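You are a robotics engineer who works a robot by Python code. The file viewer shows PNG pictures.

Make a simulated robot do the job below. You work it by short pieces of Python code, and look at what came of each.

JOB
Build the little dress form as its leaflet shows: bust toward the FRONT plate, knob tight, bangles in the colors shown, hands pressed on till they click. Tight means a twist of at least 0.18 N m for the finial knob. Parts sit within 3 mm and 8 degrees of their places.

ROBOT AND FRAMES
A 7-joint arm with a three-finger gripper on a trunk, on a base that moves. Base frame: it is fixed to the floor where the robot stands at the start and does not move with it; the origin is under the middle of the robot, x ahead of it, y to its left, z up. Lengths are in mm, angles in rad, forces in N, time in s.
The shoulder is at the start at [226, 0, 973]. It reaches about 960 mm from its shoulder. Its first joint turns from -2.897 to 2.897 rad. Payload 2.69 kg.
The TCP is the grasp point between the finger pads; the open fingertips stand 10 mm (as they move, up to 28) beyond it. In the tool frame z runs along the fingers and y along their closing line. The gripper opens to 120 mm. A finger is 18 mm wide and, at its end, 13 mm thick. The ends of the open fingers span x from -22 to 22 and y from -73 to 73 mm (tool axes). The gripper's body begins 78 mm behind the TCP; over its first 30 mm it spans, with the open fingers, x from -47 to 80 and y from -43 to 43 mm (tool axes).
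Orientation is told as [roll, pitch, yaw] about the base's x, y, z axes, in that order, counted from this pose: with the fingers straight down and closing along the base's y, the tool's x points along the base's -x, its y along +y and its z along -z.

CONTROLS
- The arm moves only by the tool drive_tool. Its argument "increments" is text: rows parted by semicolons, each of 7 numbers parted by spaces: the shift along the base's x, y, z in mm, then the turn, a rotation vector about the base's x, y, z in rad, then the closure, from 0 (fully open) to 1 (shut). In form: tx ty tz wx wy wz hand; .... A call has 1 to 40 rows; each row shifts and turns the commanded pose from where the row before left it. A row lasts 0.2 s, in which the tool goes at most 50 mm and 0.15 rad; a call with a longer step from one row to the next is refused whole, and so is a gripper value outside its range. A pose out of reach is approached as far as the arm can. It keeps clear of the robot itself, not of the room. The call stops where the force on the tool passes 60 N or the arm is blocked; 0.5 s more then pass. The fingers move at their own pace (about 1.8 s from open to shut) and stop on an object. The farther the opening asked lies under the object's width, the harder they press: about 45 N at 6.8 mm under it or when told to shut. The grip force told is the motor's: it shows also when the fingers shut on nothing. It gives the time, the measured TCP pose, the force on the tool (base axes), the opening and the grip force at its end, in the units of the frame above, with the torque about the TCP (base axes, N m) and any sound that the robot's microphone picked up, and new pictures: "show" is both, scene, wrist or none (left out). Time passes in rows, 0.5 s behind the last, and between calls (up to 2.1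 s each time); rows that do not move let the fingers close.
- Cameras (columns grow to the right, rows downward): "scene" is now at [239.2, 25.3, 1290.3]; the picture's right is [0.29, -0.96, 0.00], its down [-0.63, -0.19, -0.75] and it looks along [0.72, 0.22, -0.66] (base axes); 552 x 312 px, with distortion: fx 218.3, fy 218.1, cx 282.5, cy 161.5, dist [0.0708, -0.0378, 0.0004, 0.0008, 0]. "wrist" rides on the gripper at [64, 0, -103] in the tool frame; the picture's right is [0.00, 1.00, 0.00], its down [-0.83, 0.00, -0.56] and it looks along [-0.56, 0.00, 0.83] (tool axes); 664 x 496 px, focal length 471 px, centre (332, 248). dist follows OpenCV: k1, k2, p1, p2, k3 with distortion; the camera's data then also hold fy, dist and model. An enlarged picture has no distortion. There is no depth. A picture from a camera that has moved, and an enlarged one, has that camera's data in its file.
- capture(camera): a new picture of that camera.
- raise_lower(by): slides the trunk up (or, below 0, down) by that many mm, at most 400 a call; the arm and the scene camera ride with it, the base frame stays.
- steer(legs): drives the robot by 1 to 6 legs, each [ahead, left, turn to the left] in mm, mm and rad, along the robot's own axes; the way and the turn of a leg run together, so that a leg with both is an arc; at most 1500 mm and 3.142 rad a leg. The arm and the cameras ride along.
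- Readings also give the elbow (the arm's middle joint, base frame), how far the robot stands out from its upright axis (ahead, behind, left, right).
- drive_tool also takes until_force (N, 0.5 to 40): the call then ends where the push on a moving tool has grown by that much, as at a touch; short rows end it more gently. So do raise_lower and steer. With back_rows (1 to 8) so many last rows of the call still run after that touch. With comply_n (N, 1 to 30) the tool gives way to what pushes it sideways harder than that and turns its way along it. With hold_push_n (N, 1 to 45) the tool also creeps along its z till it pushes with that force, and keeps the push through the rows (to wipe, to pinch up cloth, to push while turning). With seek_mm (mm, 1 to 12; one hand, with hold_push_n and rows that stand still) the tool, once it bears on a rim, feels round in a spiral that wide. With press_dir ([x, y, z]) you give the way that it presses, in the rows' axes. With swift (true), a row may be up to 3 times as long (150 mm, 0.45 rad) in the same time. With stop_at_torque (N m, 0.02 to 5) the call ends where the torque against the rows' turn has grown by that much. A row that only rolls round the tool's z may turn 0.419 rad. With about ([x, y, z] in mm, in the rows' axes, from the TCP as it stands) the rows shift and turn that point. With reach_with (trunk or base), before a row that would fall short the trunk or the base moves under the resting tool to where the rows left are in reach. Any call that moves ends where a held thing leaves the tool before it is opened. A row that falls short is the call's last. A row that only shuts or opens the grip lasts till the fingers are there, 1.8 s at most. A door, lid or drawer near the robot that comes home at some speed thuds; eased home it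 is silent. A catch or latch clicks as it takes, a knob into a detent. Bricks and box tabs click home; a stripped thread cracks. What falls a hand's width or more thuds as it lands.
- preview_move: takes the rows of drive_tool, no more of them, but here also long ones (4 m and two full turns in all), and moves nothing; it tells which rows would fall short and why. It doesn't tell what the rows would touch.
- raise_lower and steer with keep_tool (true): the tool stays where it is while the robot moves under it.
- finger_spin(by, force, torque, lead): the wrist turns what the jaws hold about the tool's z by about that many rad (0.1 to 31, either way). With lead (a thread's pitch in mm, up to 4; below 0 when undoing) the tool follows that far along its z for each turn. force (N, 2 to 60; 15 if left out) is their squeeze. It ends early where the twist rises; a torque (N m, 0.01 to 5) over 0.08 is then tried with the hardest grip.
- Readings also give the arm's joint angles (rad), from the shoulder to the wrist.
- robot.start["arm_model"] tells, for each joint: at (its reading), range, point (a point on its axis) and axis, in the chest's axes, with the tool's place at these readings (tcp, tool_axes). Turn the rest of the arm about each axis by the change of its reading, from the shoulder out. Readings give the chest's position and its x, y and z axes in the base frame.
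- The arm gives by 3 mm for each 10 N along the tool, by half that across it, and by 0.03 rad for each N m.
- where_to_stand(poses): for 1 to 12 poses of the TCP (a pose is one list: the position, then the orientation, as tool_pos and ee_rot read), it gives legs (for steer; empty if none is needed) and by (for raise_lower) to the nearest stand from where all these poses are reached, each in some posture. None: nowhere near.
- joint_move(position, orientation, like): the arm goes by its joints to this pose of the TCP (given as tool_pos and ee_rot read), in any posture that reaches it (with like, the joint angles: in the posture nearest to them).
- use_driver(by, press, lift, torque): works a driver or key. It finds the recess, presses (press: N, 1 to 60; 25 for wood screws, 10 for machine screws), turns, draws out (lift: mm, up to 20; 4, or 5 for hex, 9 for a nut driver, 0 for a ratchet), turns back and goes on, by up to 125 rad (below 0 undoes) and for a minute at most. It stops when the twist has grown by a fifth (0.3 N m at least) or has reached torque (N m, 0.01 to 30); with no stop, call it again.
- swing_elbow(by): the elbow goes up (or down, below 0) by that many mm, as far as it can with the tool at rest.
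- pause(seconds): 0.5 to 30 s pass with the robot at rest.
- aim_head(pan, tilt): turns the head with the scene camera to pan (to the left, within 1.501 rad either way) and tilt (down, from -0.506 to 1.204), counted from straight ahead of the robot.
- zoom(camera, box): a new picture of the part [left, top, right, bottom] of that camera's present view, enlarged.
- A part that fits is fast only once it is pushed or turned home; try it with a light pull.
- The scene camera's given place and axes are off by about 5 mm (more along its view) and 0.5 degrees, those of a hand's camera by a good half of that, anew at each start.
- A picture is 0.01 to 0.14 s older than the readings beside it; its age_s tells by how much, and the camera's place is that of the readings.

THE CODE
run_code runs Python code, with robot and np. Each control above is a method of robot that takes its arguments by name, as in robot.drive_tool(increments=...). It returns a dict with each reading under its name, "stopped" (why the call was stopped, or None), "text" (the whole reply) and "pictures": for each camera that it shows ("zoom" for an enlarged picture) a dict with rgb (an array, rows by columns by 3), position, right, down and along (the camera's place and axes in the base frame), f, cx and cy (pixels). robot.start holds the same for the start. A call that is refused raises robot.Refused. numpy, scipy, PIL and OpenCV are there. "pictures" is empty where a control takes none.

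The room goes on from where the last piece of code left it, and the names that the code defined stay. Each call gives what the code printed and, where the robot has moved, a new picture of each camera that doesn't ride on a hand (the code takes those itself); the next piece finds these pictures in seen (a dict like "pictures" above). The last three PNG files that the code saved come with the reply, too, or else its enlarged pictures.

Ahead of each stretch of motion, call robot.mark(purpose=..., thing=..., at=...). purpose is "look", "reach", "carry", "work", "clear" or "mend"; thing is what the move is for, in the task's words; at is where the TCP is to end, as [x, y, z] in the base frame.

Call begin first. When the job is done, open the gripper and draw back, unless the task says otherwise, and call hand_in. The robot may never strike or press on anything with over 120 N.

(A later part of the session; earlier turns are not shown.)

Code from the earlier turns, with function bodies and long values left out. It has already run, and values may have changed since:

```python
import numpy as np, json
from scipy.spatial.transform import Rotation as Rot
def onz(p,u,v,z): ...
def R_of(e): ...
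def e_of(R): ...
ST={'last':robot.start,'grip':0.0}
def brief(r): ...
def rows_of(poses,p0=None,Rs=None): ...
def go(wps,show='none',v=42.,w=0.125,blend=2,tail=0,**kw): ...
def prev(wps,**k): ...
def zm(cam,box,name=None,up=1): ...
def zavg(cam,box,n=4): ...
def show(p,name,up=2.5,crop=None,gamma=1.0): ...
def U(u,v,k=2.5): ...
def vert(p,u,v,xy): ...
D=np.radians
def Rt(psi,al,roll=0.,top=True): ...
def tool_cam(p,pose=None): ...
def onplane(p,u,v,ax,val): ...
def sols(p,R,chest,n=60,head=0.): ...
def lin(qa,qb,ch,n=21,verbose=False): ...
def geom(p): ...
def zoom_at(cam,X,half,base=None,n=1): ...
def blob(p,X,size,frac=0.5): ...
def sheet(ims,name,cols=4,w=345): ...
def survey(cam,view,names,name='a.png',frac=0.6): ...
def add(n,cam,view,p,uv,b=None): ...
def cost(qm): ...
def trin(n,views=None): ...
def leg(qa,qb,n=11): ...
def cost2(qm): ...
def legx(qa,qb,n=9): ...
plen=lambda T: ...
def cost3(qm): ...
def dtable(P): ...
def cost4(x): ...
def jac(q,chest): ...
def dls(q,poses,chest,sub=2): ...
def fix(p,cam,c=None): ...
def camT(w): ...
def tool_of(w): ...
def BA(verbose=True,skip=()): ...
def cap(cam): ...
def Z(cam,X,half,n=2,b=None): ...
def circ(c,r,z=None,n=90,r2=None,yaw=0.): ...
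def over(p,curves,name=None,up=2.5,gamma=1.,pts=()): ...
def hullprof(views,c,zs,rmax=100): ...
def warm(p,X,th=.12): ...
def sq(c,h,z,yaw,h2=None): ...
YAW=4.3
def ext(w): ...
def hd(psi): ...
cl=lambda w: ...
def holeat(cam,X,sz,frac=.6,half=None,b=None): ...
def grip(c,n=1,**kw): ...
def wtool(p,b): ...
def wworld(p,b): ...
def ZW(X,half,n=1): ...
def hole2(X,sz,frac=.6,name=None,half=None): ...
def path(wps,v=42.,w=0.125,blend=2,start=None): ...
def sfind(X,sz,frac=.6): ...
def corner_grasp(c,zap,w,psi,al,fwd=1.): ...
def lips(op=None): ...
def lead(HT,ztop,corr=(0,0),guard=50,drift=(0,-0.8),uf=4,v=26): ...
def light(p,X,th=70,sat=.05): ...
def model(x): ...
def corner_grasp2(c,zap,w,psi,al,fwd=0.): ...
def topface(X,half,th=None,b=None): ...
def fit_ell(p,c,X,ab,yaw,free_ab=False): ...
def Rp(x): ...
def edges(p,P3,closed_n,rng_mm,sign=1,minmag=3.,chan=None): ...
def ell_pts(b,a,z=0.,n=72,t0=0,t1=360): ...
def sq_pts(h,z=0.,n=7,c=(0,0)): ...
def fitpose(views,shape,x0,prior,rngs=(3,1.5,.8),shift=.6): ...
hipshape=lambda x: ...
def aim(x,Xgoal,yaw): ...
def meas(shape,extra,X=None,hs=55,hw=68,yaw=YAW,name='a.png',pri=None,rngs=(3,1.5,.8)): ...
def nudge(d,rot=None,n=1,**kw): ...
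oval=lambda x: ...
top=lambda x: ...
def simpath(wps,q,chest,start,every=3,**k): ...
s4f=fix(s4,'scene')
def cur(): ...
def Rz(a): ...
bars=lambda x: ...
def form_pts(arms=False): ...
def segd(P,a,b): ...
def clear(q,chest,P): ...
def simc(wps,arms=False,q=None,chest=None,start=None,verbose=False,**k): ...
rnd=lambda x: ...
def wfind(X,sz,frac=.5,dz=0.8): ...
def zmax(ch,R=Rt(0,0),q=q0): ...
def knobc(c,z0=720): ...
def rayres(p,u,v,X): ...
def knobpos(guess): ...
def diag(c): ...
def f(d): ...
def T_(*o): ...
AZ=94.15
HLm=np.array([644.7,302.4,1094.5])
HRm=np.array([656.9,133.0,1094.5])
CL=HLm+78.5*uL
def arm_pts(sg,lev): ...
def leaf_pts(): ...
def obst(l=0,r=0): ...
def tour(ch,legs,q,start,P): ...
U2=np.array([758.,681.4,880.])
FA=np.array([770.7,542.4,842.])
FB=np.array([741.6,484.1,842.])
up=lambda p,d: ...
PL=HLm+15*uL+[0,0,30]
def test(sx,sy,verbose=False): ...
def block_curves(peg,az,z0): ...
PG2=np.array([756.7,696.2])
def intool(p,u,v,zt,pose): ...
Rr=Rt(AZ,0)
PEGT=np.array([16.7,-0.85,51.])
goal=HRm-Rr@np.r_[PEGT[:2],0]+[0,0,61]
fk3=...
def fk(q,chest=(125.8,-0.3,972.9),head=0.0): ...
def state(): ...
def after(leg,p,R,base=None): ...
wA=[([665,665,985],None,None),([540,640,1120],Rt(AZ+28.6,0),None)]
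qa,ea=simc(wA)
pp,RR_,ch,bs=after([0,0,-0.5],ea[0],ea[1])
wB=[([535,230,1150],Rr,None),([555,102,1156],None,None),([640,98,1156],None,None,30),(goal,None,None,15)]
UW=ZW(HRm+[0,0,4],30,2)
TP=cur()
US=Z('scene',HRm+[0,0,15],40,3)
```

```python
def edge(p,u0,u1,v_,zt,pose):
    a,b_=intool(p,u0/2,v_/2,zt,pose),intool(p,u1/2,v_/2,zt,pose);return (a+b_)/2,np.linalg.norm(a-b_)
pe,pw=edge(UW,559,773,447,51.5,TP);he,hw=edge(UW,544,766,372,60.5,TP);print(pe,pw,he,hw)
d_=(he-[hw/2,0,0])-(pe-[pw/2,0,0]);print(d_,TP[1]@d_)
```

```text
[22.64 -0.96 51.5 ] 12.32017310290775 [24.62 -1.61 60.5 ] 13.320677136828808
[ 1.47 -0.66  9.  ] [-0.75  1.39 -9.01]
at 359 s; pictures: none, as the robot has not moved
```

```python
def lower(dxy,dz,first=5,step=4,F=5,**kw):
    g=ST['grip'];n=int(np.ceil((dz-first)/step))
    rows=['%.2f %.2f %.2f 0 0 0 %.4f'%(dxy[0],dxy[1],-first,g)]+['0 0 %.2f 0 0 0 %.4f'%(-(dz-first)/n,g)]*n
    return brief(robot.drive_tool(increments='; '.join(rows),until_force=F,**kw))
r=lower([-0.7,1.3],32)
US=Z('scene',HRm+[0,0,5],40,3);show(US,'us.png',2.4)
```

```text
t 361.3 pos [657.8, 117.9, 1130.5] rot [0.001, -0.006, -1.496] F [-0.3, 0.0, -5.1] T [-0.07, 0.02, 0.03] open 24.2 gf 43.2 
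 q [0.637, 2.065, -1.344, 1.127, -1.197, 1.963, -1.504] elbow [328.0, 105.8, 1215.8] chest [73.0, 418.3, 1037.7] stopped stopped in row 8: the force on the tool changed by as much as was asked; the commanded pose now lies on the row's line, as far along as the tool got
  >> joints allow a turn about the tool's z of: [4.538, -1.396]
  >> stopped in row 8: the force on the tool changed by as much as was asked; the commanded pose now lies on the row's line, as far along as the tool got
at 361 s; pictures: scene, us.png
```

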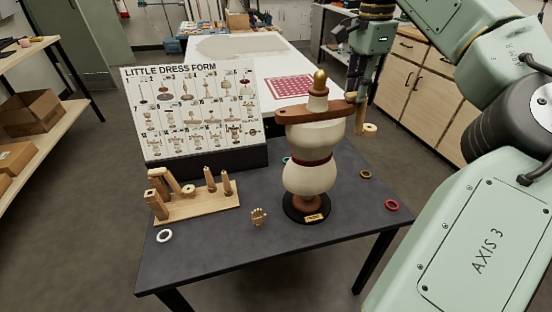

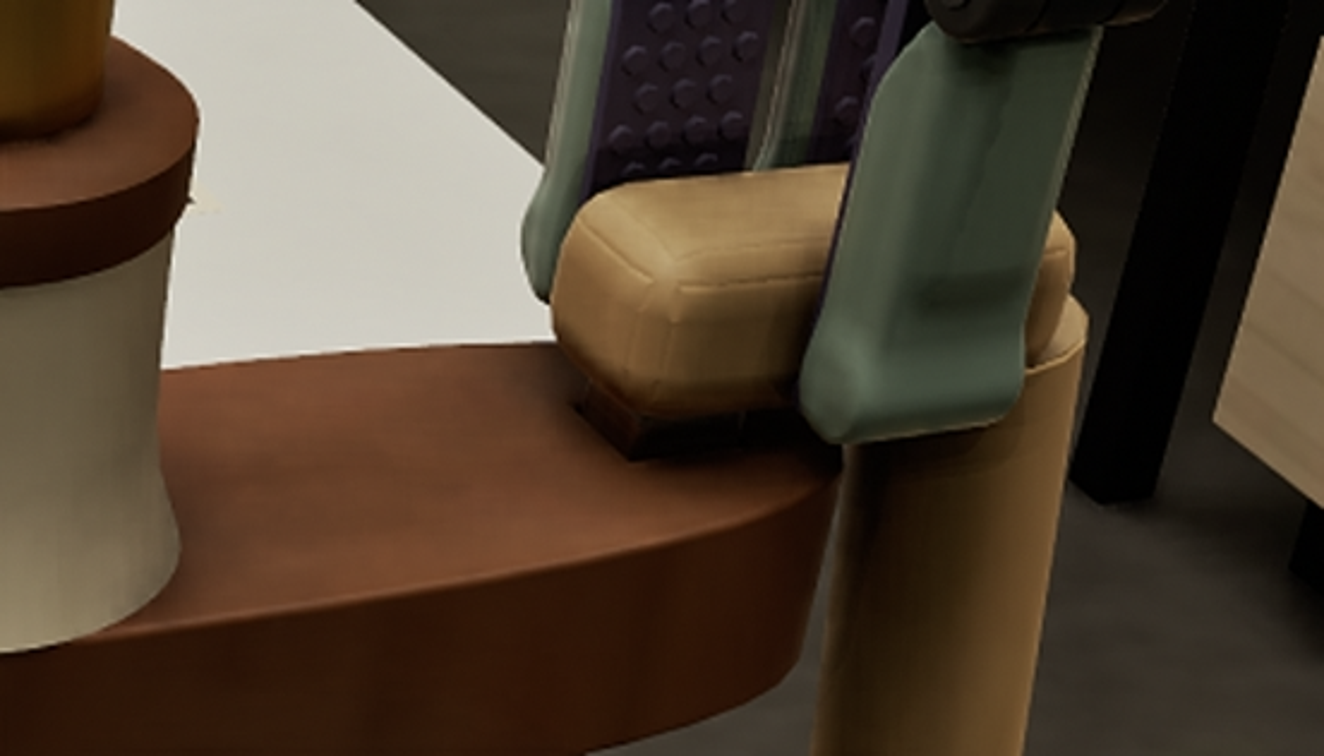

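```python
robot.mark(purpose='work',thing='upper arm',at=[657.8,117.5,1126])
r=lower([0,0],10,first=2,step=1.5,F=18)
US=Z('scene',HRm+[0,0,5],40,3);show(US,'us.png',2.4)
```

```text
t 363.1 pos [657.9, 118.7, 1127.4] rot [0.003, -0.007, -1.498] F [1.1, -1.0, 6.2] T [-0.1, -0.04, 0.05] open 24.2 gf 43.0 
 q [0.644, 2.058, -1.342, 1.141, -1.199, 1.955, -1.497] elbow [326.0, 105.6, 1214.0] chest [72.5, 418.5, 1038.0] stopped None
  >> joints allow a turn about the tool's z of: [4.538, -1.396]
at 363 s; pictures: scene, us.png
```

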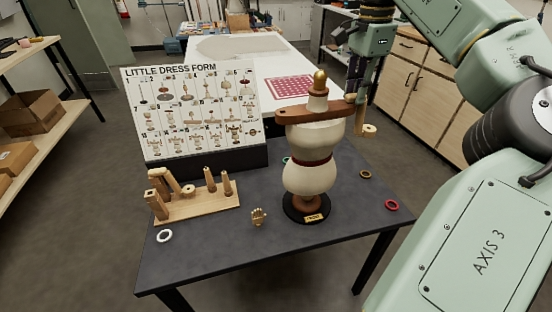

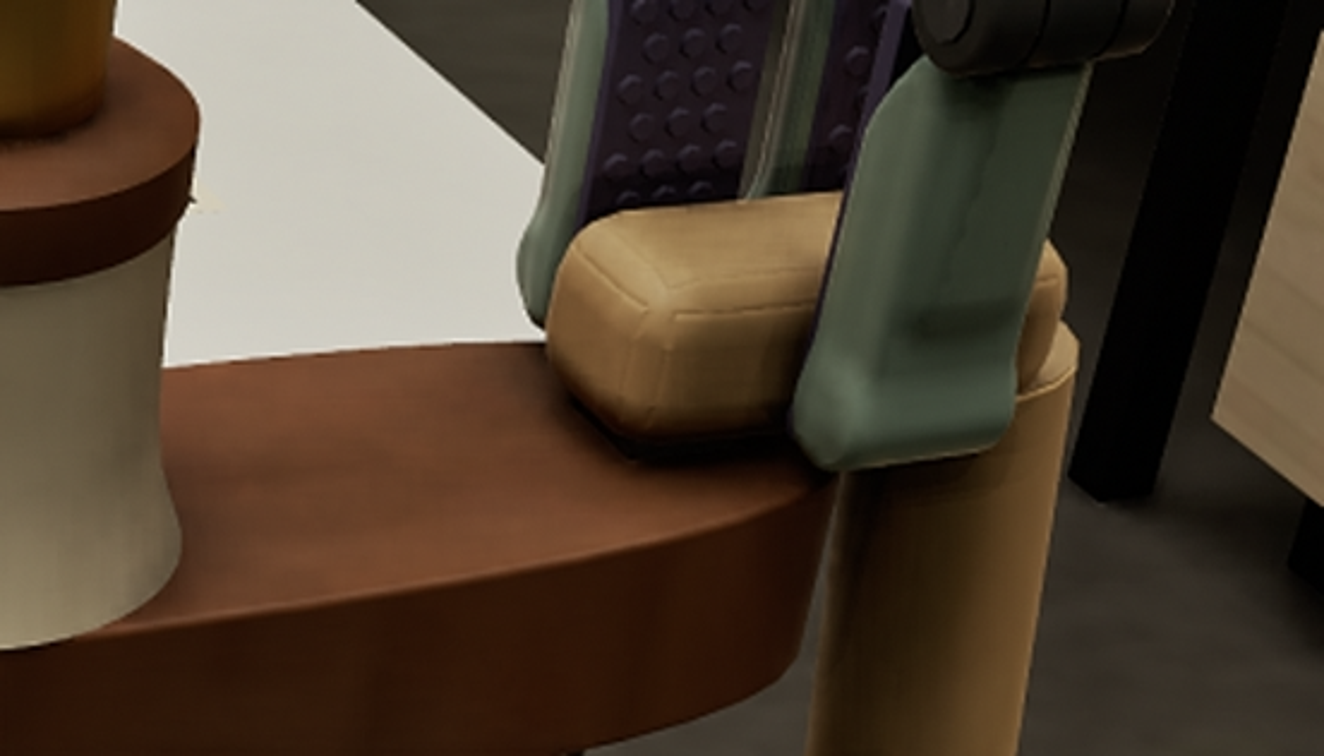

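```python
r=lower([0,-0.4],7,first=1.5,step=1.5,F=12)
US=Z('scene',HRm+[0,0,5],40,3);show(US,'us.png',2.4)
```

```text
t 364.8 pos [658.0, 118.6, 1126.9] rot [0.004, -0.006, -1.498] F [-0.7, 2.6, -0.5] T [-0.13, 0.01, 0.03] open 24.2 gf 43.2 
 q [0.646, 2.058, -1.34, 1.143, -1.199, 1.953, -1.499] elbow [326.0, 105.6, 1214.0] chest [72.8, 418.6, 1037.7] stopped stopped in row 5: the force on the tool changed by as much as was asked; the commanded pose now lies on the row's line, as far along as the tool got
  >> joints allow a turn about the tool's z of: [4.538, -1.396]
  >> stopped in row 5: the force on the tool changed by as much as was asked; the commanded pose now lies on the row's line, as far along as the tool got
at 365 s; pictures: scene, us.png
```

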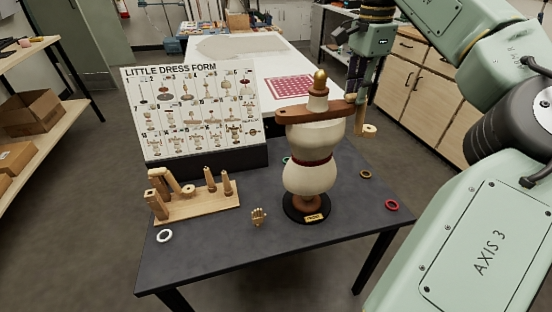

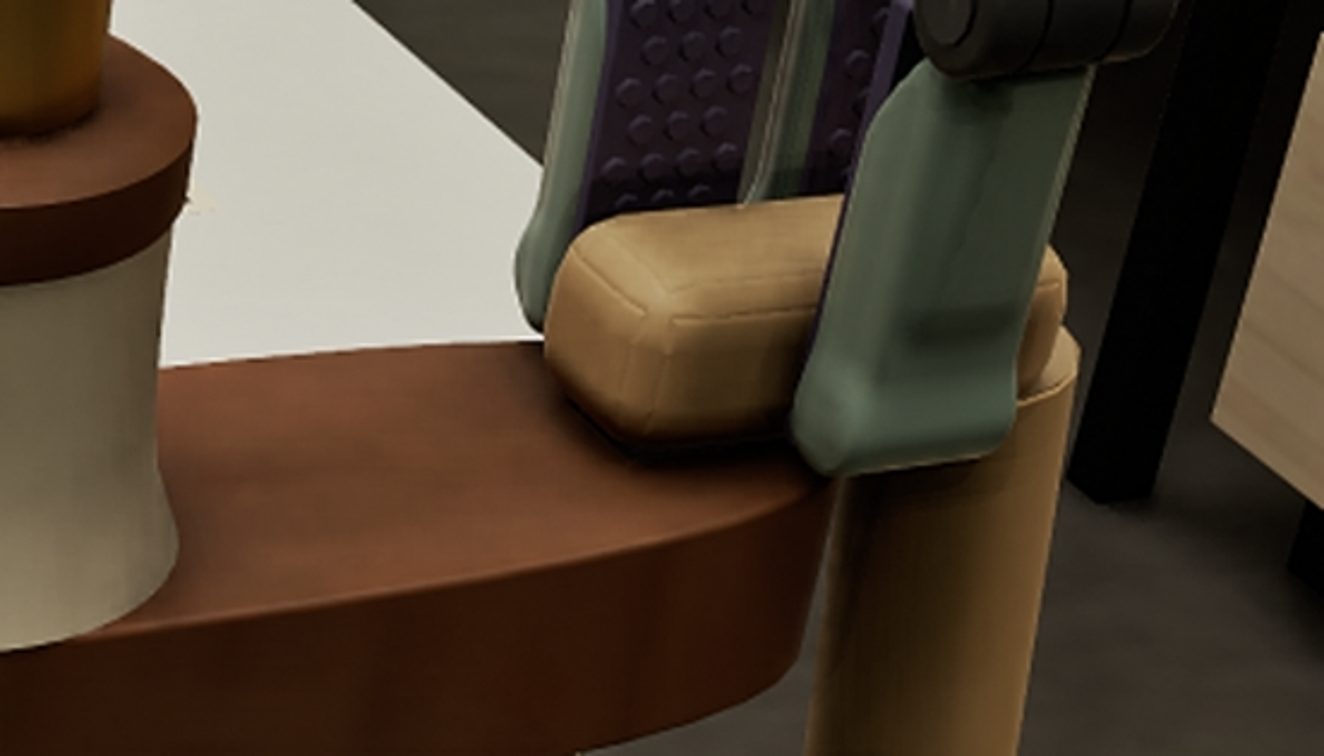

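```python
s_=fix(cap('scene'),'scene')
for u,v in[(0,92),(60,128),(105,120),(100,112),(0,160)]: print((u,v),onz(s_,u,v,0),onz(s_,u,v,200))
print([np.round(onz(s4f,u,v,z)) for u,v,z in[(5,290,200),(5,290,100),(100,200,150),(200,105,150)]])
qN,cN=state()
def test2(sx,sy,h,verbose=False):
    ch=np.array([sx-100*np.cos(h),sy-100*np.sin(h),1037.5,h])
    st=(np.array([sx+380,sy-200,1150.]),Rr,0)
    q=dls(qN,[(np.array([cN[0]+88+380,cN[1]-47-200,1150.]),Rr,0)],cN)[-1][0];q=dls(q,[st],ch)[-1][0]
    Ra=Rt(-85,0);Rb=Rt(95,0)
    r=tour(ch,[('U2',[(up(U2,140),Rb,0),(U2,None,0)]),('L',[(up(U2,150),None,0),([690,560,1110],Rt(5,0),0),([645,400,1155],Ra,0),(up(PL,30),None,0),(PL,None,0)])],q,st,obst(0,1))
    r+=tour(ch,[('FB',[([660,400,1160],Ra,0),(up(FB,200),Ra,0),(FB,None,0)]),('CL',[(up(FB,60),None,0),([680,450,1120],None,0),(up(CL,120),None,0),(up(CL,88),None,0)]),('FA',[(up(CL,130),None,0),(up(FA,200),Ra,0),(FA,None,0)])],r[-1][3],(PL,Ra,0),obst(2,1))
    if verbose:
        for x_ in r: print('  ',x_)
    return [(a[0],a[1],float(a[2]),float(np.round(a[3][0],2))) for a in r]
for sx in(120,170,220):
    for sy in(580,640,700): print(sx,sy,test2(sx,sy,-0.49))
```

```text
(0, 92) [4031.34 3912.09    0.  ] [3459.37 3387.68  200.  ]
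(60, 128) [2719.17 2405.22   -0.  ] [2342.52 2105.11  200.  ]
(105, 120) [2813.34 1990.08    0.  ] [2422.67 1751.76  200.  ]
(100, 112) [3031.1  2123.96    0.  ] [2608.02 1865.71  200.  ]
(0, 160) [2227.34 2702.28    0.  ] [1923.9  2357.95  200.  ]
[array([ 122., 1945.,  200.]), array([ 119., 2067.,  100.]), array([ 724., 2026.,  150.]), array([2140., 2175.,  150.])]
120 580 [('U2', 153, 0.2, -0.1), ('L', 35, 0.1, 0.54), ('FB', -2, 0.2, 0.27), ('CL', -2, 0.2, 0.58), ('FA', 36, 0.2, 0.1)]
120 640 [('U2', 183, 0.2, 0.01), ('L', 35, 0.1, 0.5), ('FB', 13, 0.2, 0.32), ('CL', 13, 0.2, 0.6), ('FA', 56, 0.2, 0.17)]
120 700 [('U2', 218, 0.2, 0.11), ('L', 35, 3.3, 0.24), ('FB', 32, 0.2, 0.34), ('CL', 32, 0.2, 0.57), ('FA', 64, 0.2, 0.21)]
170 580 [('U2', 129, 0.2, 0.02), ('L', 35, 0.2, 0.73), ('FB', -17, 0.1, 0.41), ('CL', -16, 0.2, 0.75), ('FA', 12, 0.2, 0.25)]
170 640 [('U2', 156, 0.2, 0.15), ('L', 35, 0.2, 0.72), ('FB', 0, 0.1, 0.47), ('CL', 0, 0.2, 0.78), ('FA', 34, 0.2, 0.33)]
170 700 [('U2', 186, 0.2, 0.25), ('L', 35, 0.1, 0.65), ('FB', 18, 0.2, 0.52), ('CL', 18, 0.2, 0.78), ('FA', 57, 0.2, 0.39)]
220 580 [('U2', 95, 0.2, 0.12), ('L', 35, 0.2, 0.9), ('FB', -29, 0.2, 0.53), ('CL', -26, 0.2, 0.9), ('FA', -5, 0.2, 0.36)]
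220 640 [('U2', 123, 0.2, 0.25), ('L', 35, 0.2, 0.9), ('FB', -10, 0.2, 0.61), ('CL', -9, 0.2, 0.94), ('FA', 17, 0.2, 0.46)]
220 700 [('U2', 156, 0.2, 0.37), ('L', 35, 0.2, 0.86), ('FB', 8, 0.2, 0.67), ('CL', 9, 0.2, 0.95), ('FA', 41, 0.2, 0.53)]
at 365 s; pictures: none, as the robot has not moved
```

```python
def pick_clear(sx,sy,h,p,R,P,q=None):
    ch=np.array([sx-100*np.cos(h),sy-100*np.sin(h),1037.5,h])
    st=(np.array([sx+450,sy-220,1150.]),Rt(-60,0),0)
    q=dls(np.array([0.6,2.1,-1.35,1.03,-1.2,2.0,1.0]),[st],ch,sub=20)[-1][0]
    ps=path([(up(p,250),R,0),(p,R,0)],start=st);out=dls(q,ps,ch);q=out[-1][0]
    return {k:int(v) for k,v in clear(q,ch,P).items()},round(out[-1][1],1),np.round(fk(q,ch)[2][3]),np.round(fk(q,ch)[2][5]),q
for s in[(120,640),(140,700),(160,560),(120,560)]:
    for R_ in[Rt(-85,0),Rt(0,20,-85),Rt(-30,30,-55)]:
        print(s,*pick_clear(*s,-0.49,FB,R_,obst(1,1)))
```

```text
(120, 640) {'upper': 180, 'fore': 36, 'wrist': 66, 'cam': 68} 0.1 [ 389.  404. 1092.] [ 742.  484. 1077.] [ 0.33  1.74 -1.71  1.15 -1.36  1.51  1.8 ]
(120, 640) {'upper': 209, 'fore': 24, 'wrist': 32, 'cam': 142} 0.2 [ 329.  345. 1032.] [ 661.  484. 1063.] [ 0.56  1.55 -1.48  1.55 -1.76  1.35 -0.98]
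(120, 640) {'upper': 212, 'fore': 67, 'wrist': 67, 'cam': 153} 0.2 [ 334.  352. 1083.] [ 640.  543. 1046.] [ 0.54  1.71 -1.67  1.7  -1.95  1.28  0.32]
(140, 700) {'upper': 189, 'fore': 42, 'wrist': 66, 'cam': 68} 0.1 [ 383.  437. 1089.] [ 742.  484. 1077.] [ 0.43  1.73 -1.7   1.16 -1.38  1.52  1.71]
(140, 700) {'upper': 237, 'fore': 29, 'wrist': 32, 'cam': 142} 0.1 [ 316.  384. 1023.] [ 661.  484. 1063.] [ 0.67  1.52 -1.45  1.55 -1.76  1.36 -1.1 ]
(140, 700) {'upper': 240, 'fore': 74, 'wrist': 67, 'cam': 153} 0.2 [ 315.  385. 1072.] [ 640.  543. 1046.] [ 0.67  1.67 -1.64  1.72 -1.96  1.26  0.21]
(160, 560) {'upper': 132, 'fore': 12, 'wrist': 66, 'cam': 68} 0.1 [ 421.  321. 1114.] [ 742.  484. 1077.] [ 0.35  1.8  -1.73  1.44 -1.32  1.45  2.05]
(160, 560) {'upper': 146, 'fore': 11, 'wrist': 32, 'cam': 142} 0.2 [ 373.  267. 1036.] [ 661.  484. 1063.] [ 0.55  1.56 -1.5   1.78 -1.8   1.39 -0.73]
(160, 560) {'upper': 147, 'fore': 49, 'wrist': 67, 'cam': 153} 0.2 [ 389.  288. 1101.] [ 640.  543. 1046.] [ 0.48  1.76 -1.69  1.89 -1.96  1.35  0.56]
(120, 560) {'upper': 151, 'fore': 25, 'wrist': 66, 'cam': 68} 0.1 [ 407.  349. 1101.] [ 742.  484. 1077.] [ 0.24  1.76 -1.73  1.24 -1.33  1.48  1.96]
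(120, 560) {'upper': 165, 'fore': 15, 'wrist': 32, 'cam': 142} 0.2 [ 358.  288. 1042.] [ 661.  484. 1063.] [ 0.46  1.58 -1.51  1.62 -1.78  1.36 -0.79]
(120, 560) {'upper': 167, 'fore': 55, 'wrist': 67, 'cam': 153} 0.2 [ 371.  306. 1097.] [ 640.  543. 1046.] [ 0.4   1.75 -1.7   1.73 -1.94  1.32  0.49]
at 365 s; pictures: none, as the robot has not moved
```

```python
def leg_to(bx,by,h=None):
    x_,y_,hh=ST['last']['robot x, y, heading'];tn=0. if h is None else h-hh
    d=np.array([bx-x_,by-y_]);hm=hh+tn/2;k=1. if abs(tn)<1e-6 else (tn/2)/np.sin(tn/2)
    return [float(k*(d[0]*np.cos(hm)+d[1]*np.sin(hm))),float(k*(-d[0]*np.sin(hm)+d[1]*np.cos(hm))),float(tn)]
robot.mark(purpose='clear',thing='upper arm',at=[658,118,1153])
grip(cl(42))
t,R=cur()
go([(t+[0,0,29],Rr,None,20),([565,125,1155],None,None)],blend=1)
US=Z('scene',HRm+[0,-25,-35],85,3);over(US,block_curves(HRm,AZ-180,1094.5),'us.png',2.4)
robot.mark(purpose='reach',thing='second upper arm',at=[758,680,883])
lg=leg_to(-79,746);print(lg)
r=brief(robot.steer(legs=[lg]))
```

```text
t 365.5 pos [657.9, 118.4, 1128.3] rot [-0.006, -0.004, -1.499] F [-0.5, -0.9, -1.1] T [-0.02, -0.01, -0.01] open 42.0 gf 0.1 
 q [0.639, 2.059, -1.344, 1.129, -1.197, 1.963, -1.504] elbow [327.8, 105.4, 1211.4] chest [72.8, 418.4, 1037.9] stopped None
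  >> mean force: [-0.03, 0.73, -0.06]
  >> joints allow a turn about the tool's z of: [4.538, -1.396]
t 367.0 pos [565.3, 122.6, 1155.4] rot [0.01, 0.002, -1.497] F [-0.4, -0.1, 0.5] T [0.01, -0.01, -0.04] open 42.0 gf 0.1 
 q [0.925, 2.082, -1.159, 1.433, -1.07, 1.986, -1.4] elbow [243.2, 74.0, 1225.6] chest [72.9, 418.4, 1037.9] stopped None
  >> joints allow a turn about the tool's z of: [4.363, -1.571]
[-156.99719059235838, 219.05645880938255, 0.0]
t 369.6 pos [531.3, 391.2, 1155.6] rot [0.007, 0.004, -1.498] F [0.4, 0.2, -0.1] T [-0.02, -0.04, -0.01] open 42.0 gf 0.0 
 q [0.923, 2.082, -1.159, 1.431, -1.068, 1.988, -1.4] elbow [212.6, 339.4, 1229.1] chest [40.9, 685.5, 1038.8] stopped None
at 370 s; pictures: scene, us.png
```

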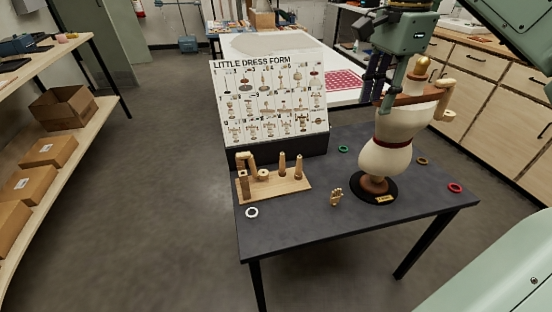

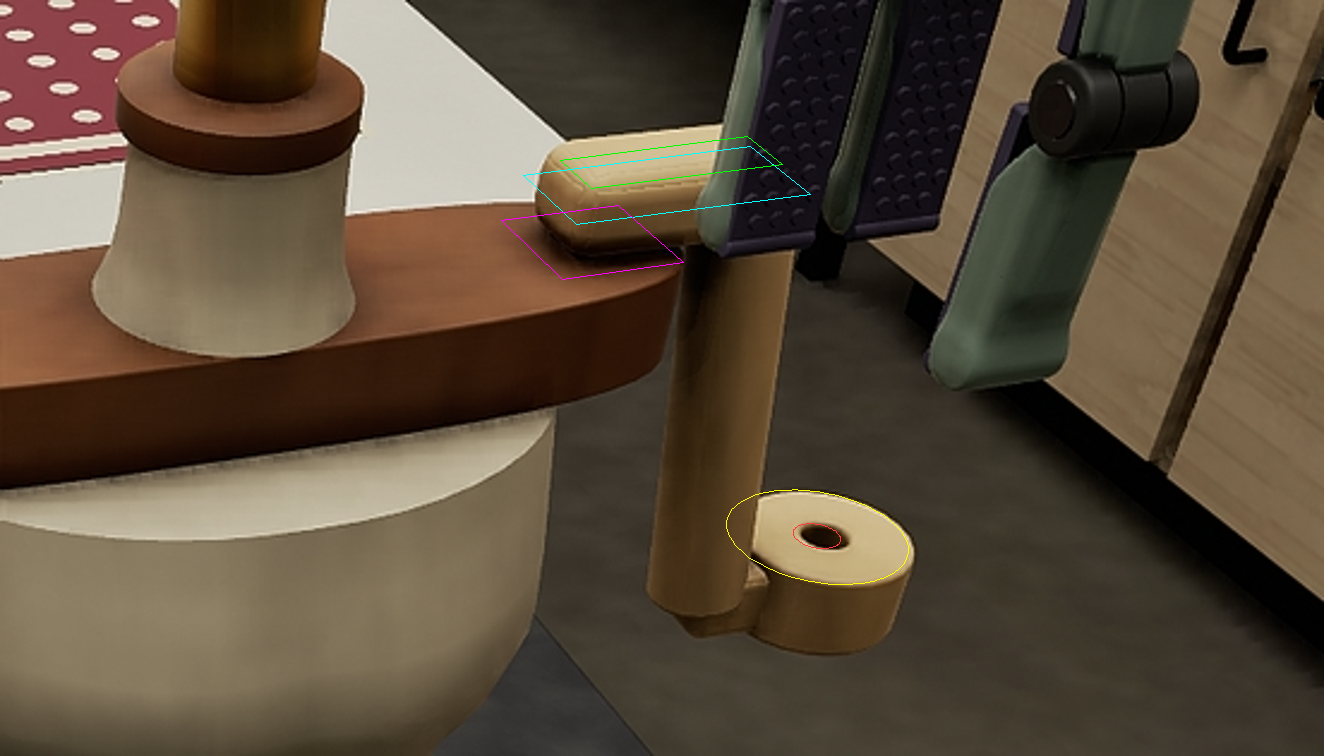

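```python
RK8=Z('scene',[758,655,815],90,3)
over(RK8,block_curves(PG2,-85,851),'rk.png',2.5)
H18=Z('scene',[593,398,760],60,3);GN8=Z('scene',[890,235,728],35,3)
wps=[([640,560,1100],None,cl(46)),(up(U2,120)+[-5,-5,0],Rt(95,0),None),(up(U2,42)+[-1,-1,0],None,None,30)]
simc(wps);go(wps,tail=1)
UW=ZW([758,676,850],50,2)
over(UW,block_curves(PG2,-85,851),'uw.png',2)
```

```text
rows 15 min clearance {'upper': 196, 'fore': 194, 'wrist': 160, 'cam': 226} max ik err 0.2 end q [ 0.04  1.85 -1.65  1.17 -1.29  1.61 -1.03] elbow [ 447.  495. 1134.]
t 373.1 pos [756.4, 681.3, 925.1] rot [0.003, 0.002, -1.482] F [-0.2, 0.6, 0.5] T [-0.01, 0.02, 0.01] open 46.1 gf 0.0 
 q [0.045, 1.838, -1.628, 1.164, -1.304, 1.623, -1.026] elbow [448.2, 495.9, 1130.9] chest [40.9, 685.7, 1038.8] stopped None
  >> joints allow a turn about the tool's z of: [4.189, -1.92]
at 373 s; pictures: scene, rk.png, uw.png
```

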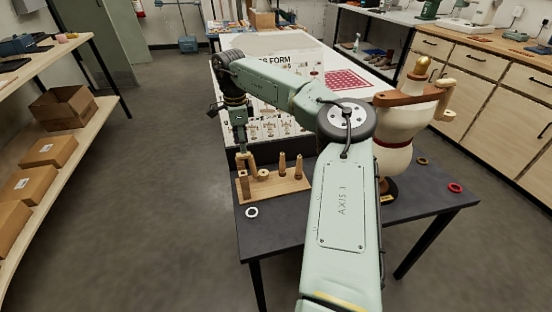

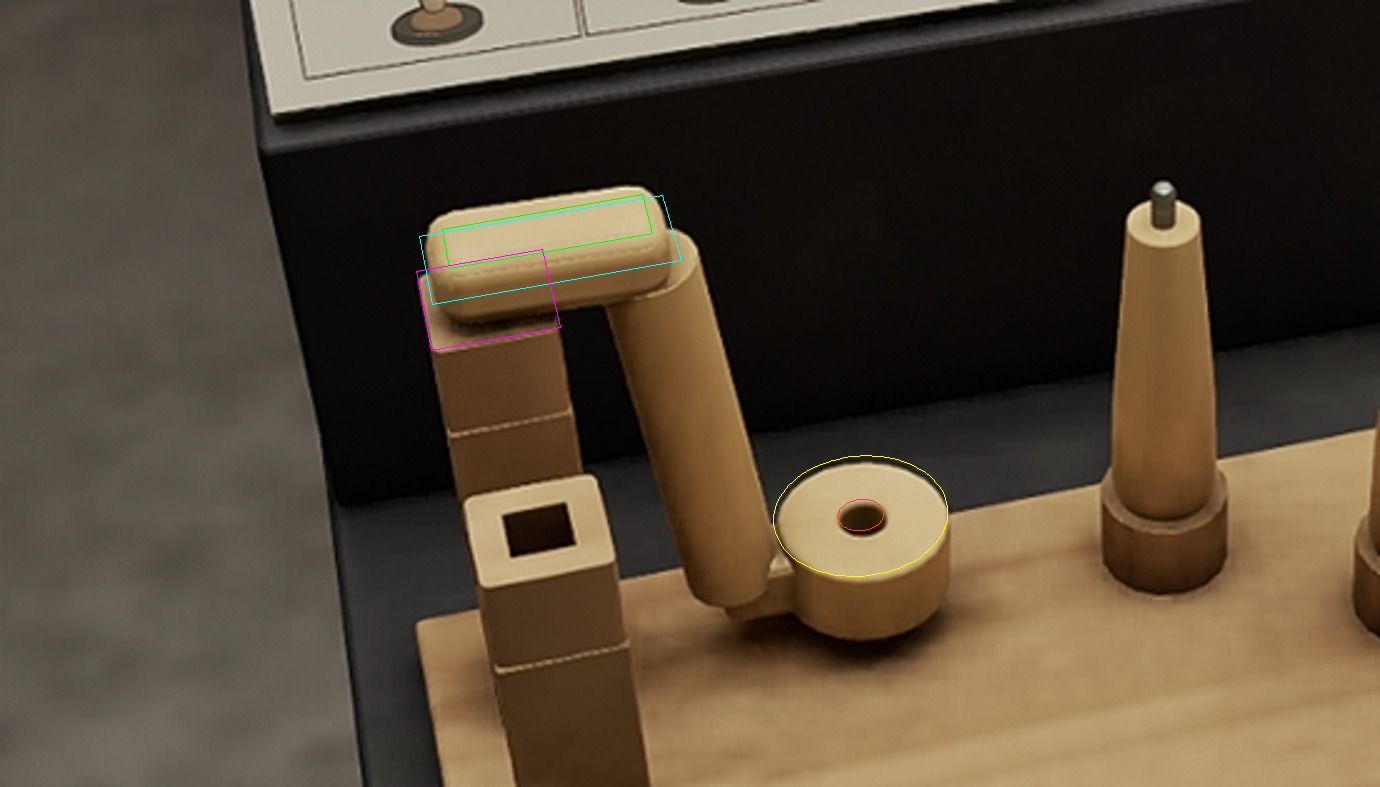

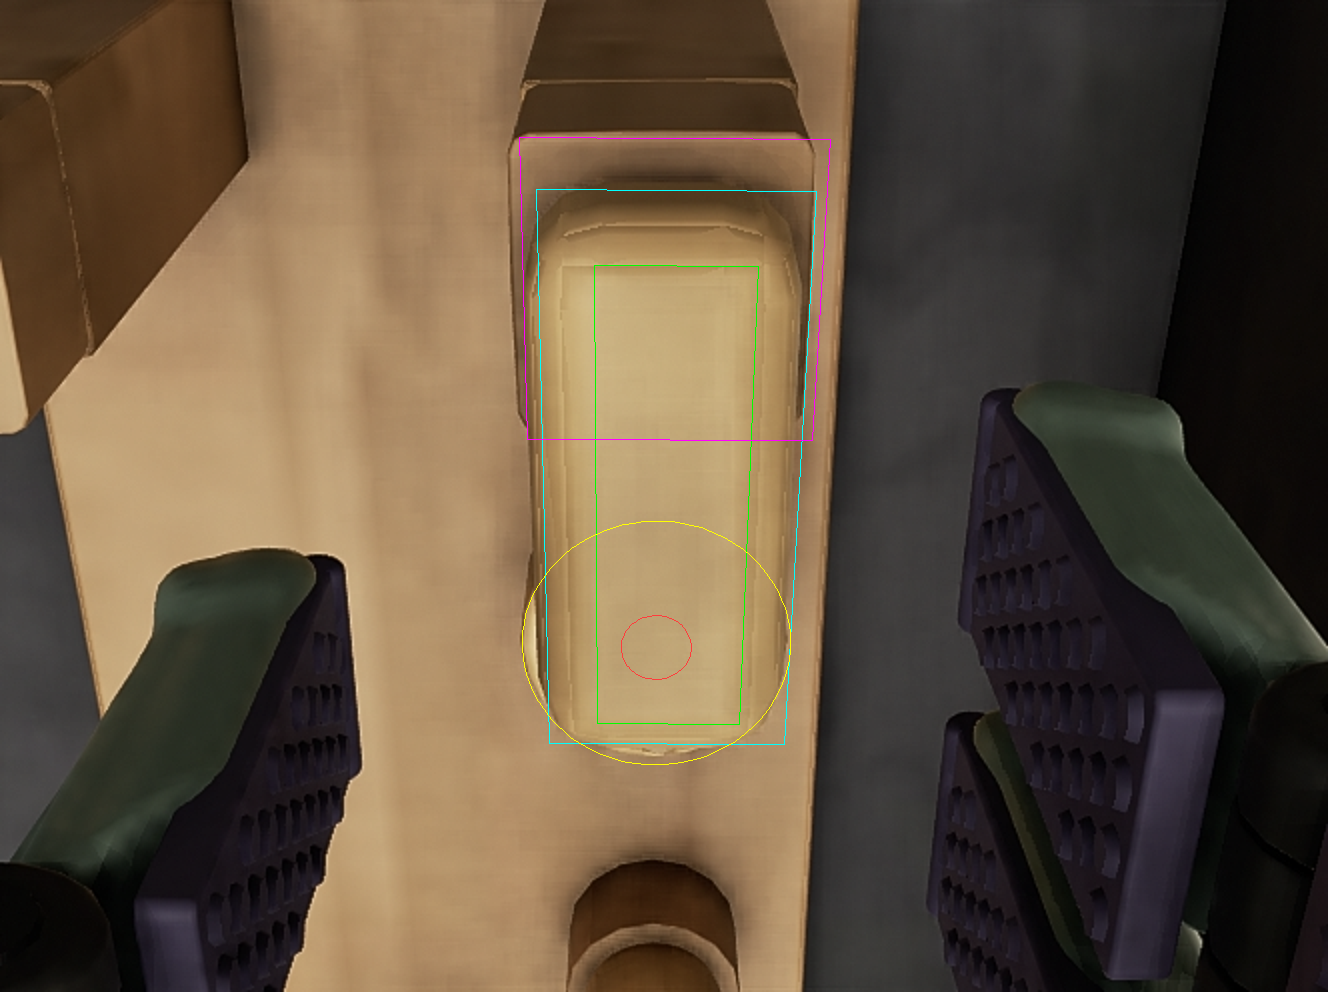

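```python
go([([757.5,681.2,883.],Rt(95.2,0),cl(38))],v=20,tail=1)
r=grip(cl(15));TG2=cur()
UG2=ZW([757,680,858],45,2)
robot.mark(purpose='carry',thing='second upper arm',at=[643.5,319,1127])
t,R=cur()
go([(t+[0,0,34],None,None,14)],blend=1)
UL2=ZW([757,696,855],30,2);show(UL2,'uw.png',2);TL2=cur()
US=Z('scene',[757,665,850],70,3);show(US,'us.png',2.4);USL2=US
```

```text
t 374.3 pos [757.5, 680.9, 881.8] rot [0.001, 0.002, -1.482] F [-0.2, 0.4, -1.0] T [0.0, 0.0, 0.0] open 38.0 gf 0.1 
 q [0.054, 1.784, -1.662, 1.196, -1.339, 1.566, -1.011] elbow [447.2, 490.0, 1109.5] chest [41.0, 685.7, 1038.8] stopped None
  >> joints allow a turn about the tool's z of: [4.189, -1.92]
t 375.5 pos [757.5, 680.9, 881.8] rot [0.003, 0.002, -1.482] F [-0.7, -0.3, 0.5] T [0.0, -0.02, 0.02] open 23.8 gf 36.4 
 q [0.054, 1.784, -1.662, 1.196, -1.339, 1.566, -1.011] elbow [447.2, 490.0, 1109.5] chest [40.9, 685.7, 1038.8] stopped None
  >> mean force: [0.11, -0.15, 0.2]
  >> joints allow a turn about the tool's z of: [4.189, -1.92]
t 376.8 pos [756.8, 679.7, 917.3] rot [0.001, 0.002, -1.482] F [-0.2, -0.7, -0.7] T [0.02, -0.01, 0.0] open 23.8 gf 36.4 
 q [0.045, 1.827, -1.634, 1.166, -1.311, 1.614, -1.025] elbow [448.6, 492.0, 1127.0] chest [40.9, 685.7, 1038.8] stopped None
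  >> joints allow a turn about the tool's z of: [4.189, -1.92]
at 377 s; pictures: scene, uw.png, us.png
```

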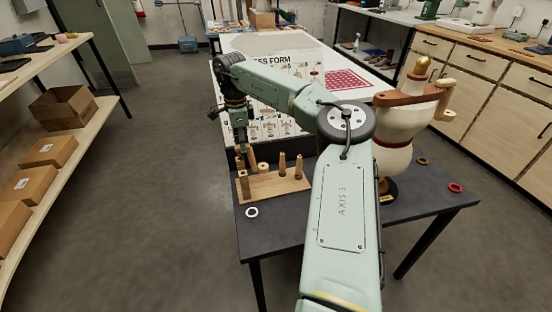

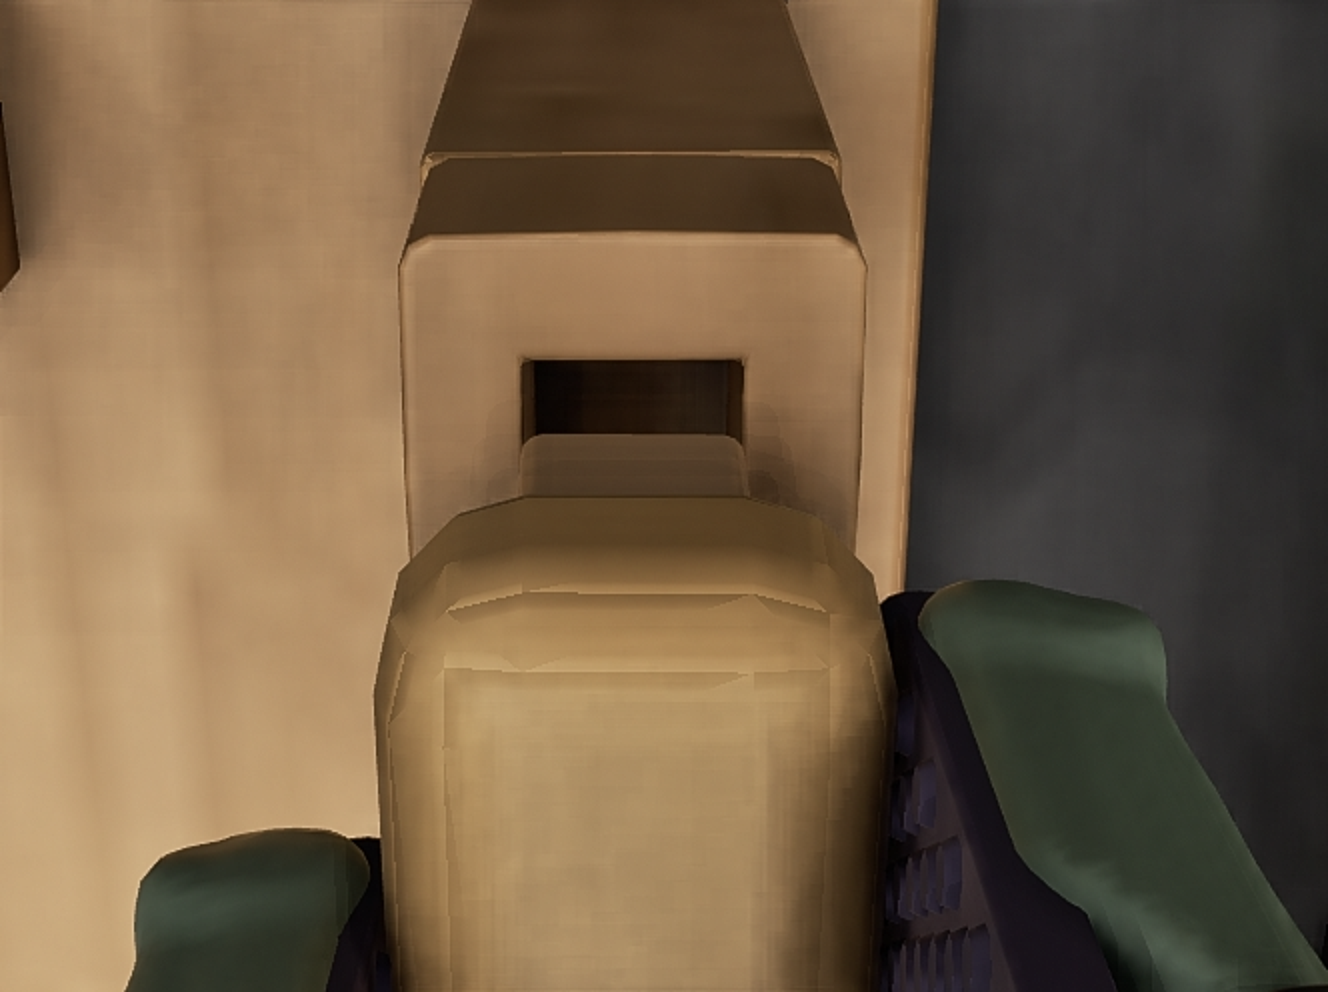

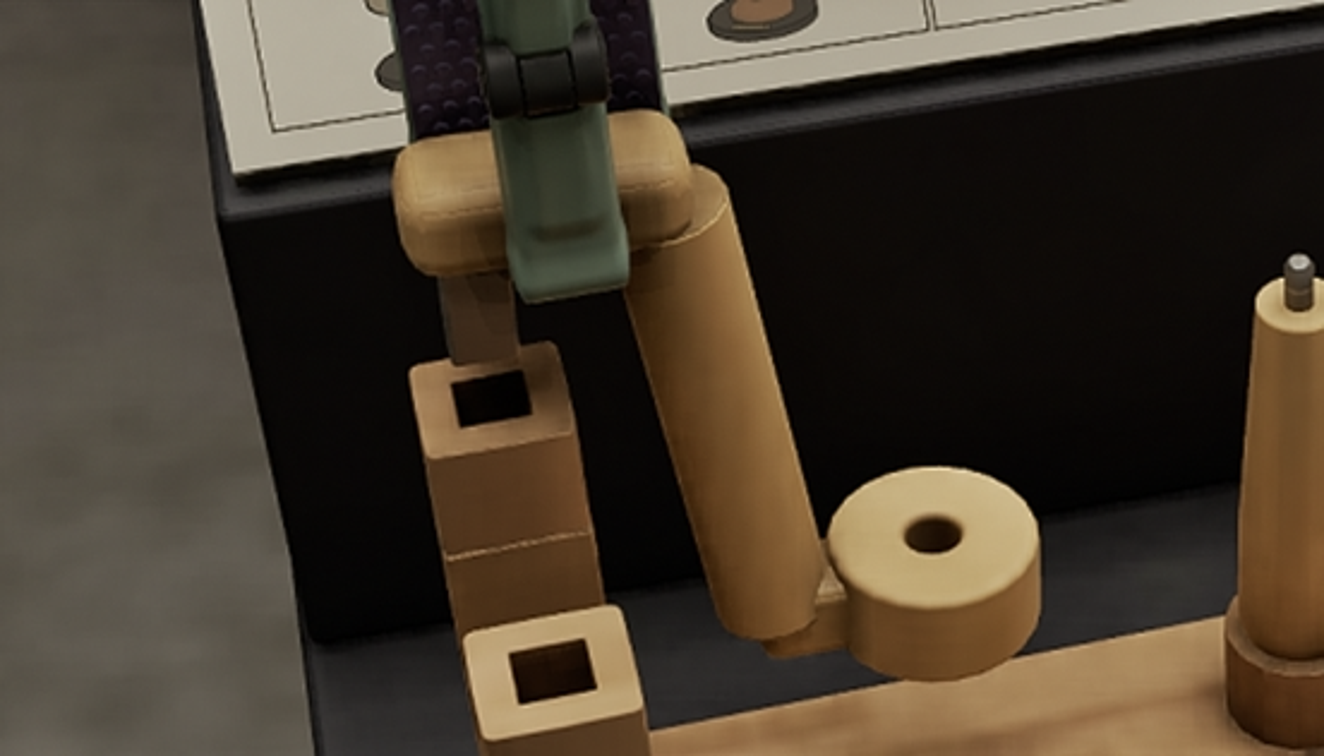

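```python
pe,pw=edge(UL2,519,746,434,50.5,TL2);print(pe,pw)
PEG2=np.array([pe[0]-pw/2,pe[1],50.5])
Rl=Rot.from_rotvec(D(0.6)*hd(AZ-90)).as_matrix()@Rt(AZ-180,0)
goal=HLm+[0,0,10]-Rl@PEG2;print(goal)
wps=[([750,668,1025],None,None),([690,560,1110],Rt(5,0),None),([640,385,1153],Rl,None),(goal,None,None,22)]
simc(wps,arms=False);prev(wps)
go(wps,tail=1)
UW=ZW(HLm+[0,0,4],30,2);TP=cur();over(UW,[sq(HLm,6.5,HLm[2],YAW)],'uw.png',2)
US=Z('scene',HLm+[0,0,15],40,3);over(US,[sq(HLm,6.5,HLm[2],YAW),sq(TP[0]+TP[1]@PEG2,6,(TP[0]+TP[1]@PEG2)[2],YAW)],'us.png',2.4)
```

```text
[23.01 -0.9  50.5 ] 12.599756052496907
[ 642.64  318.47 1155.17]
rows 33 min clearance {'upper': 195, 'fore': 167, 'wrist': 78, 'cam': 72} max ik err 0.1 end q [ 0.48  2.14 -1.58  0.69 -1.17  1.99  1.31] elbow [ 331.  409. 1232.]
33 every row is in reach
t 383.9 pos [642.4, 318.0, 1154.7] rot [-0.001, -0.009, 1.644] F [-0.6, -0.3, -0.8] T [0.0, 0.05, 0.0] open 23.8 gf 36.7 
 q [0.476, 2.136, -1.587, 0.682, -1.169, 1.993, 1.307] elbow [334.6, 414.3, 1229.2] chest [41.0, 685.7, 1038.4] stopped None
  >> joints allow a turn about the tool's z of: [1.571, -4.189]
at 384 s; pictures: scene, uw.png, us.png
```

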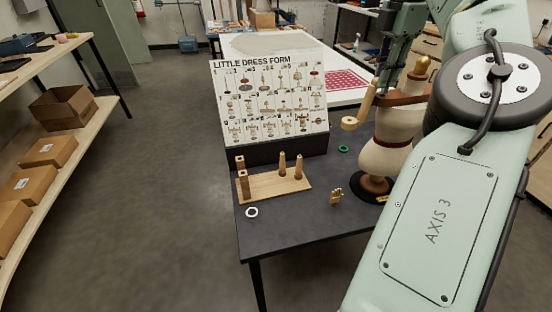

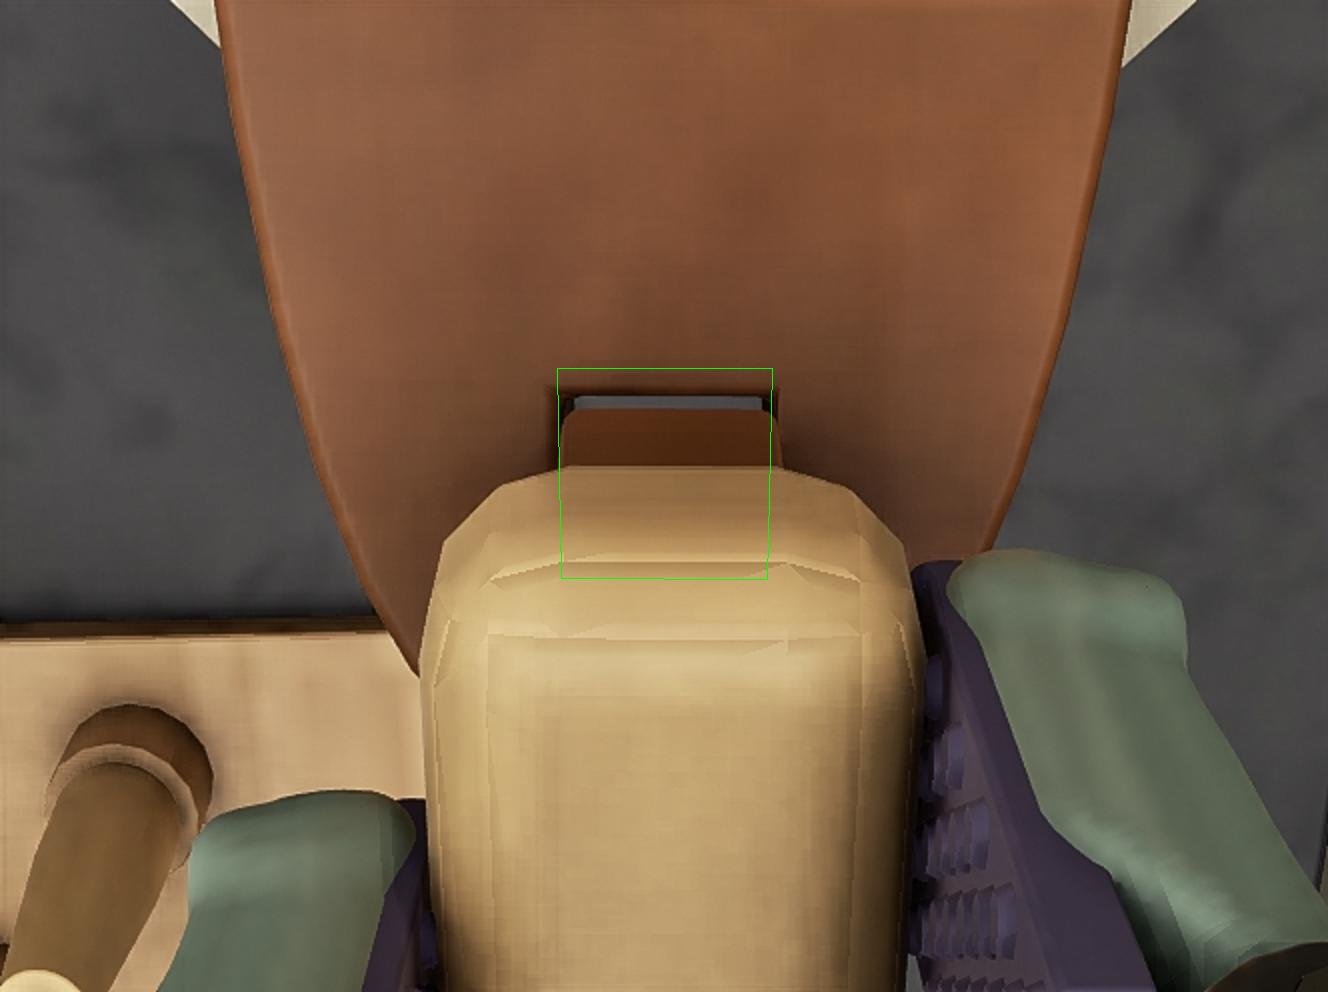

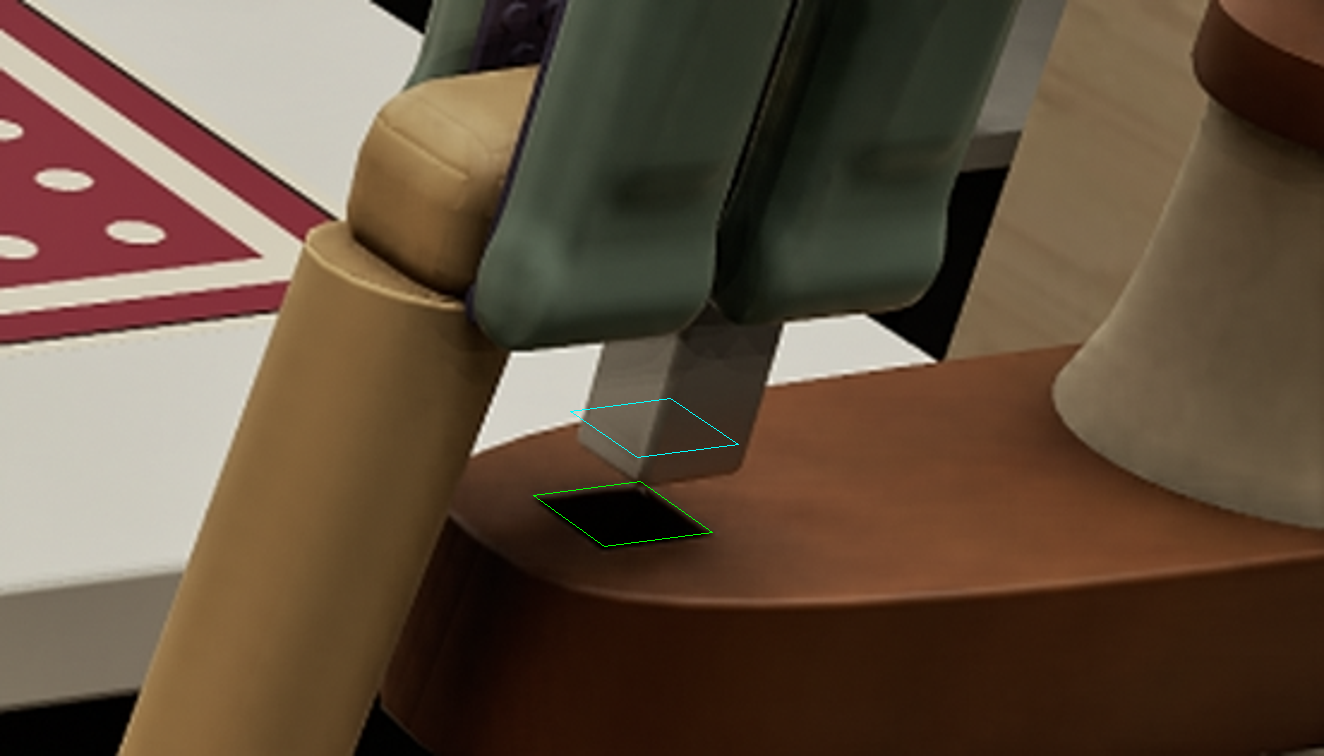

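```python
pe,pw=edge(UW,561,776,408,51.5,TP);he,hw=edge(UW,555,776,393,58.7,TP);print(pe,pw,he,hw)
d_=(he-[hw/2,0,0])-(pe-[pw/2,0,0]);dw=TP[1]@d_;print(d_,dw)
r=lower(dw[:2],33,first=4,F=12)
US=Z('scene',HLm+[0,10,5],40,3);show(US,'us.png',2.4)
```

```text
[22.75 -0.96 51.5 ] 12.401402560610393 [21.68 -1.12 58.7 ] 13.301530593397025
[-1.52 -0.15  7.2 ] [ 0.04  1.6  -7.18]
t 386.0 pos [643.4, 319.1, 1125.7] rot [-0.004, -0.013, 1.642] F [1.1, -5.3, 7.2] T [-0.09, -0.07, 0.05] open 23.8 gf 36.1 
 q [0.555, 2.108, -1.564, 0.831, -1.148, 1.925, 1.375] elbow [319.7, 389.3, 1222.2] chest [40.6, 685.6, 1038.6] stopped None
  >> joints allow a turn about the tool's z of: [1.571, -4.363]
at 386 s; pictures: scene, us.png
```

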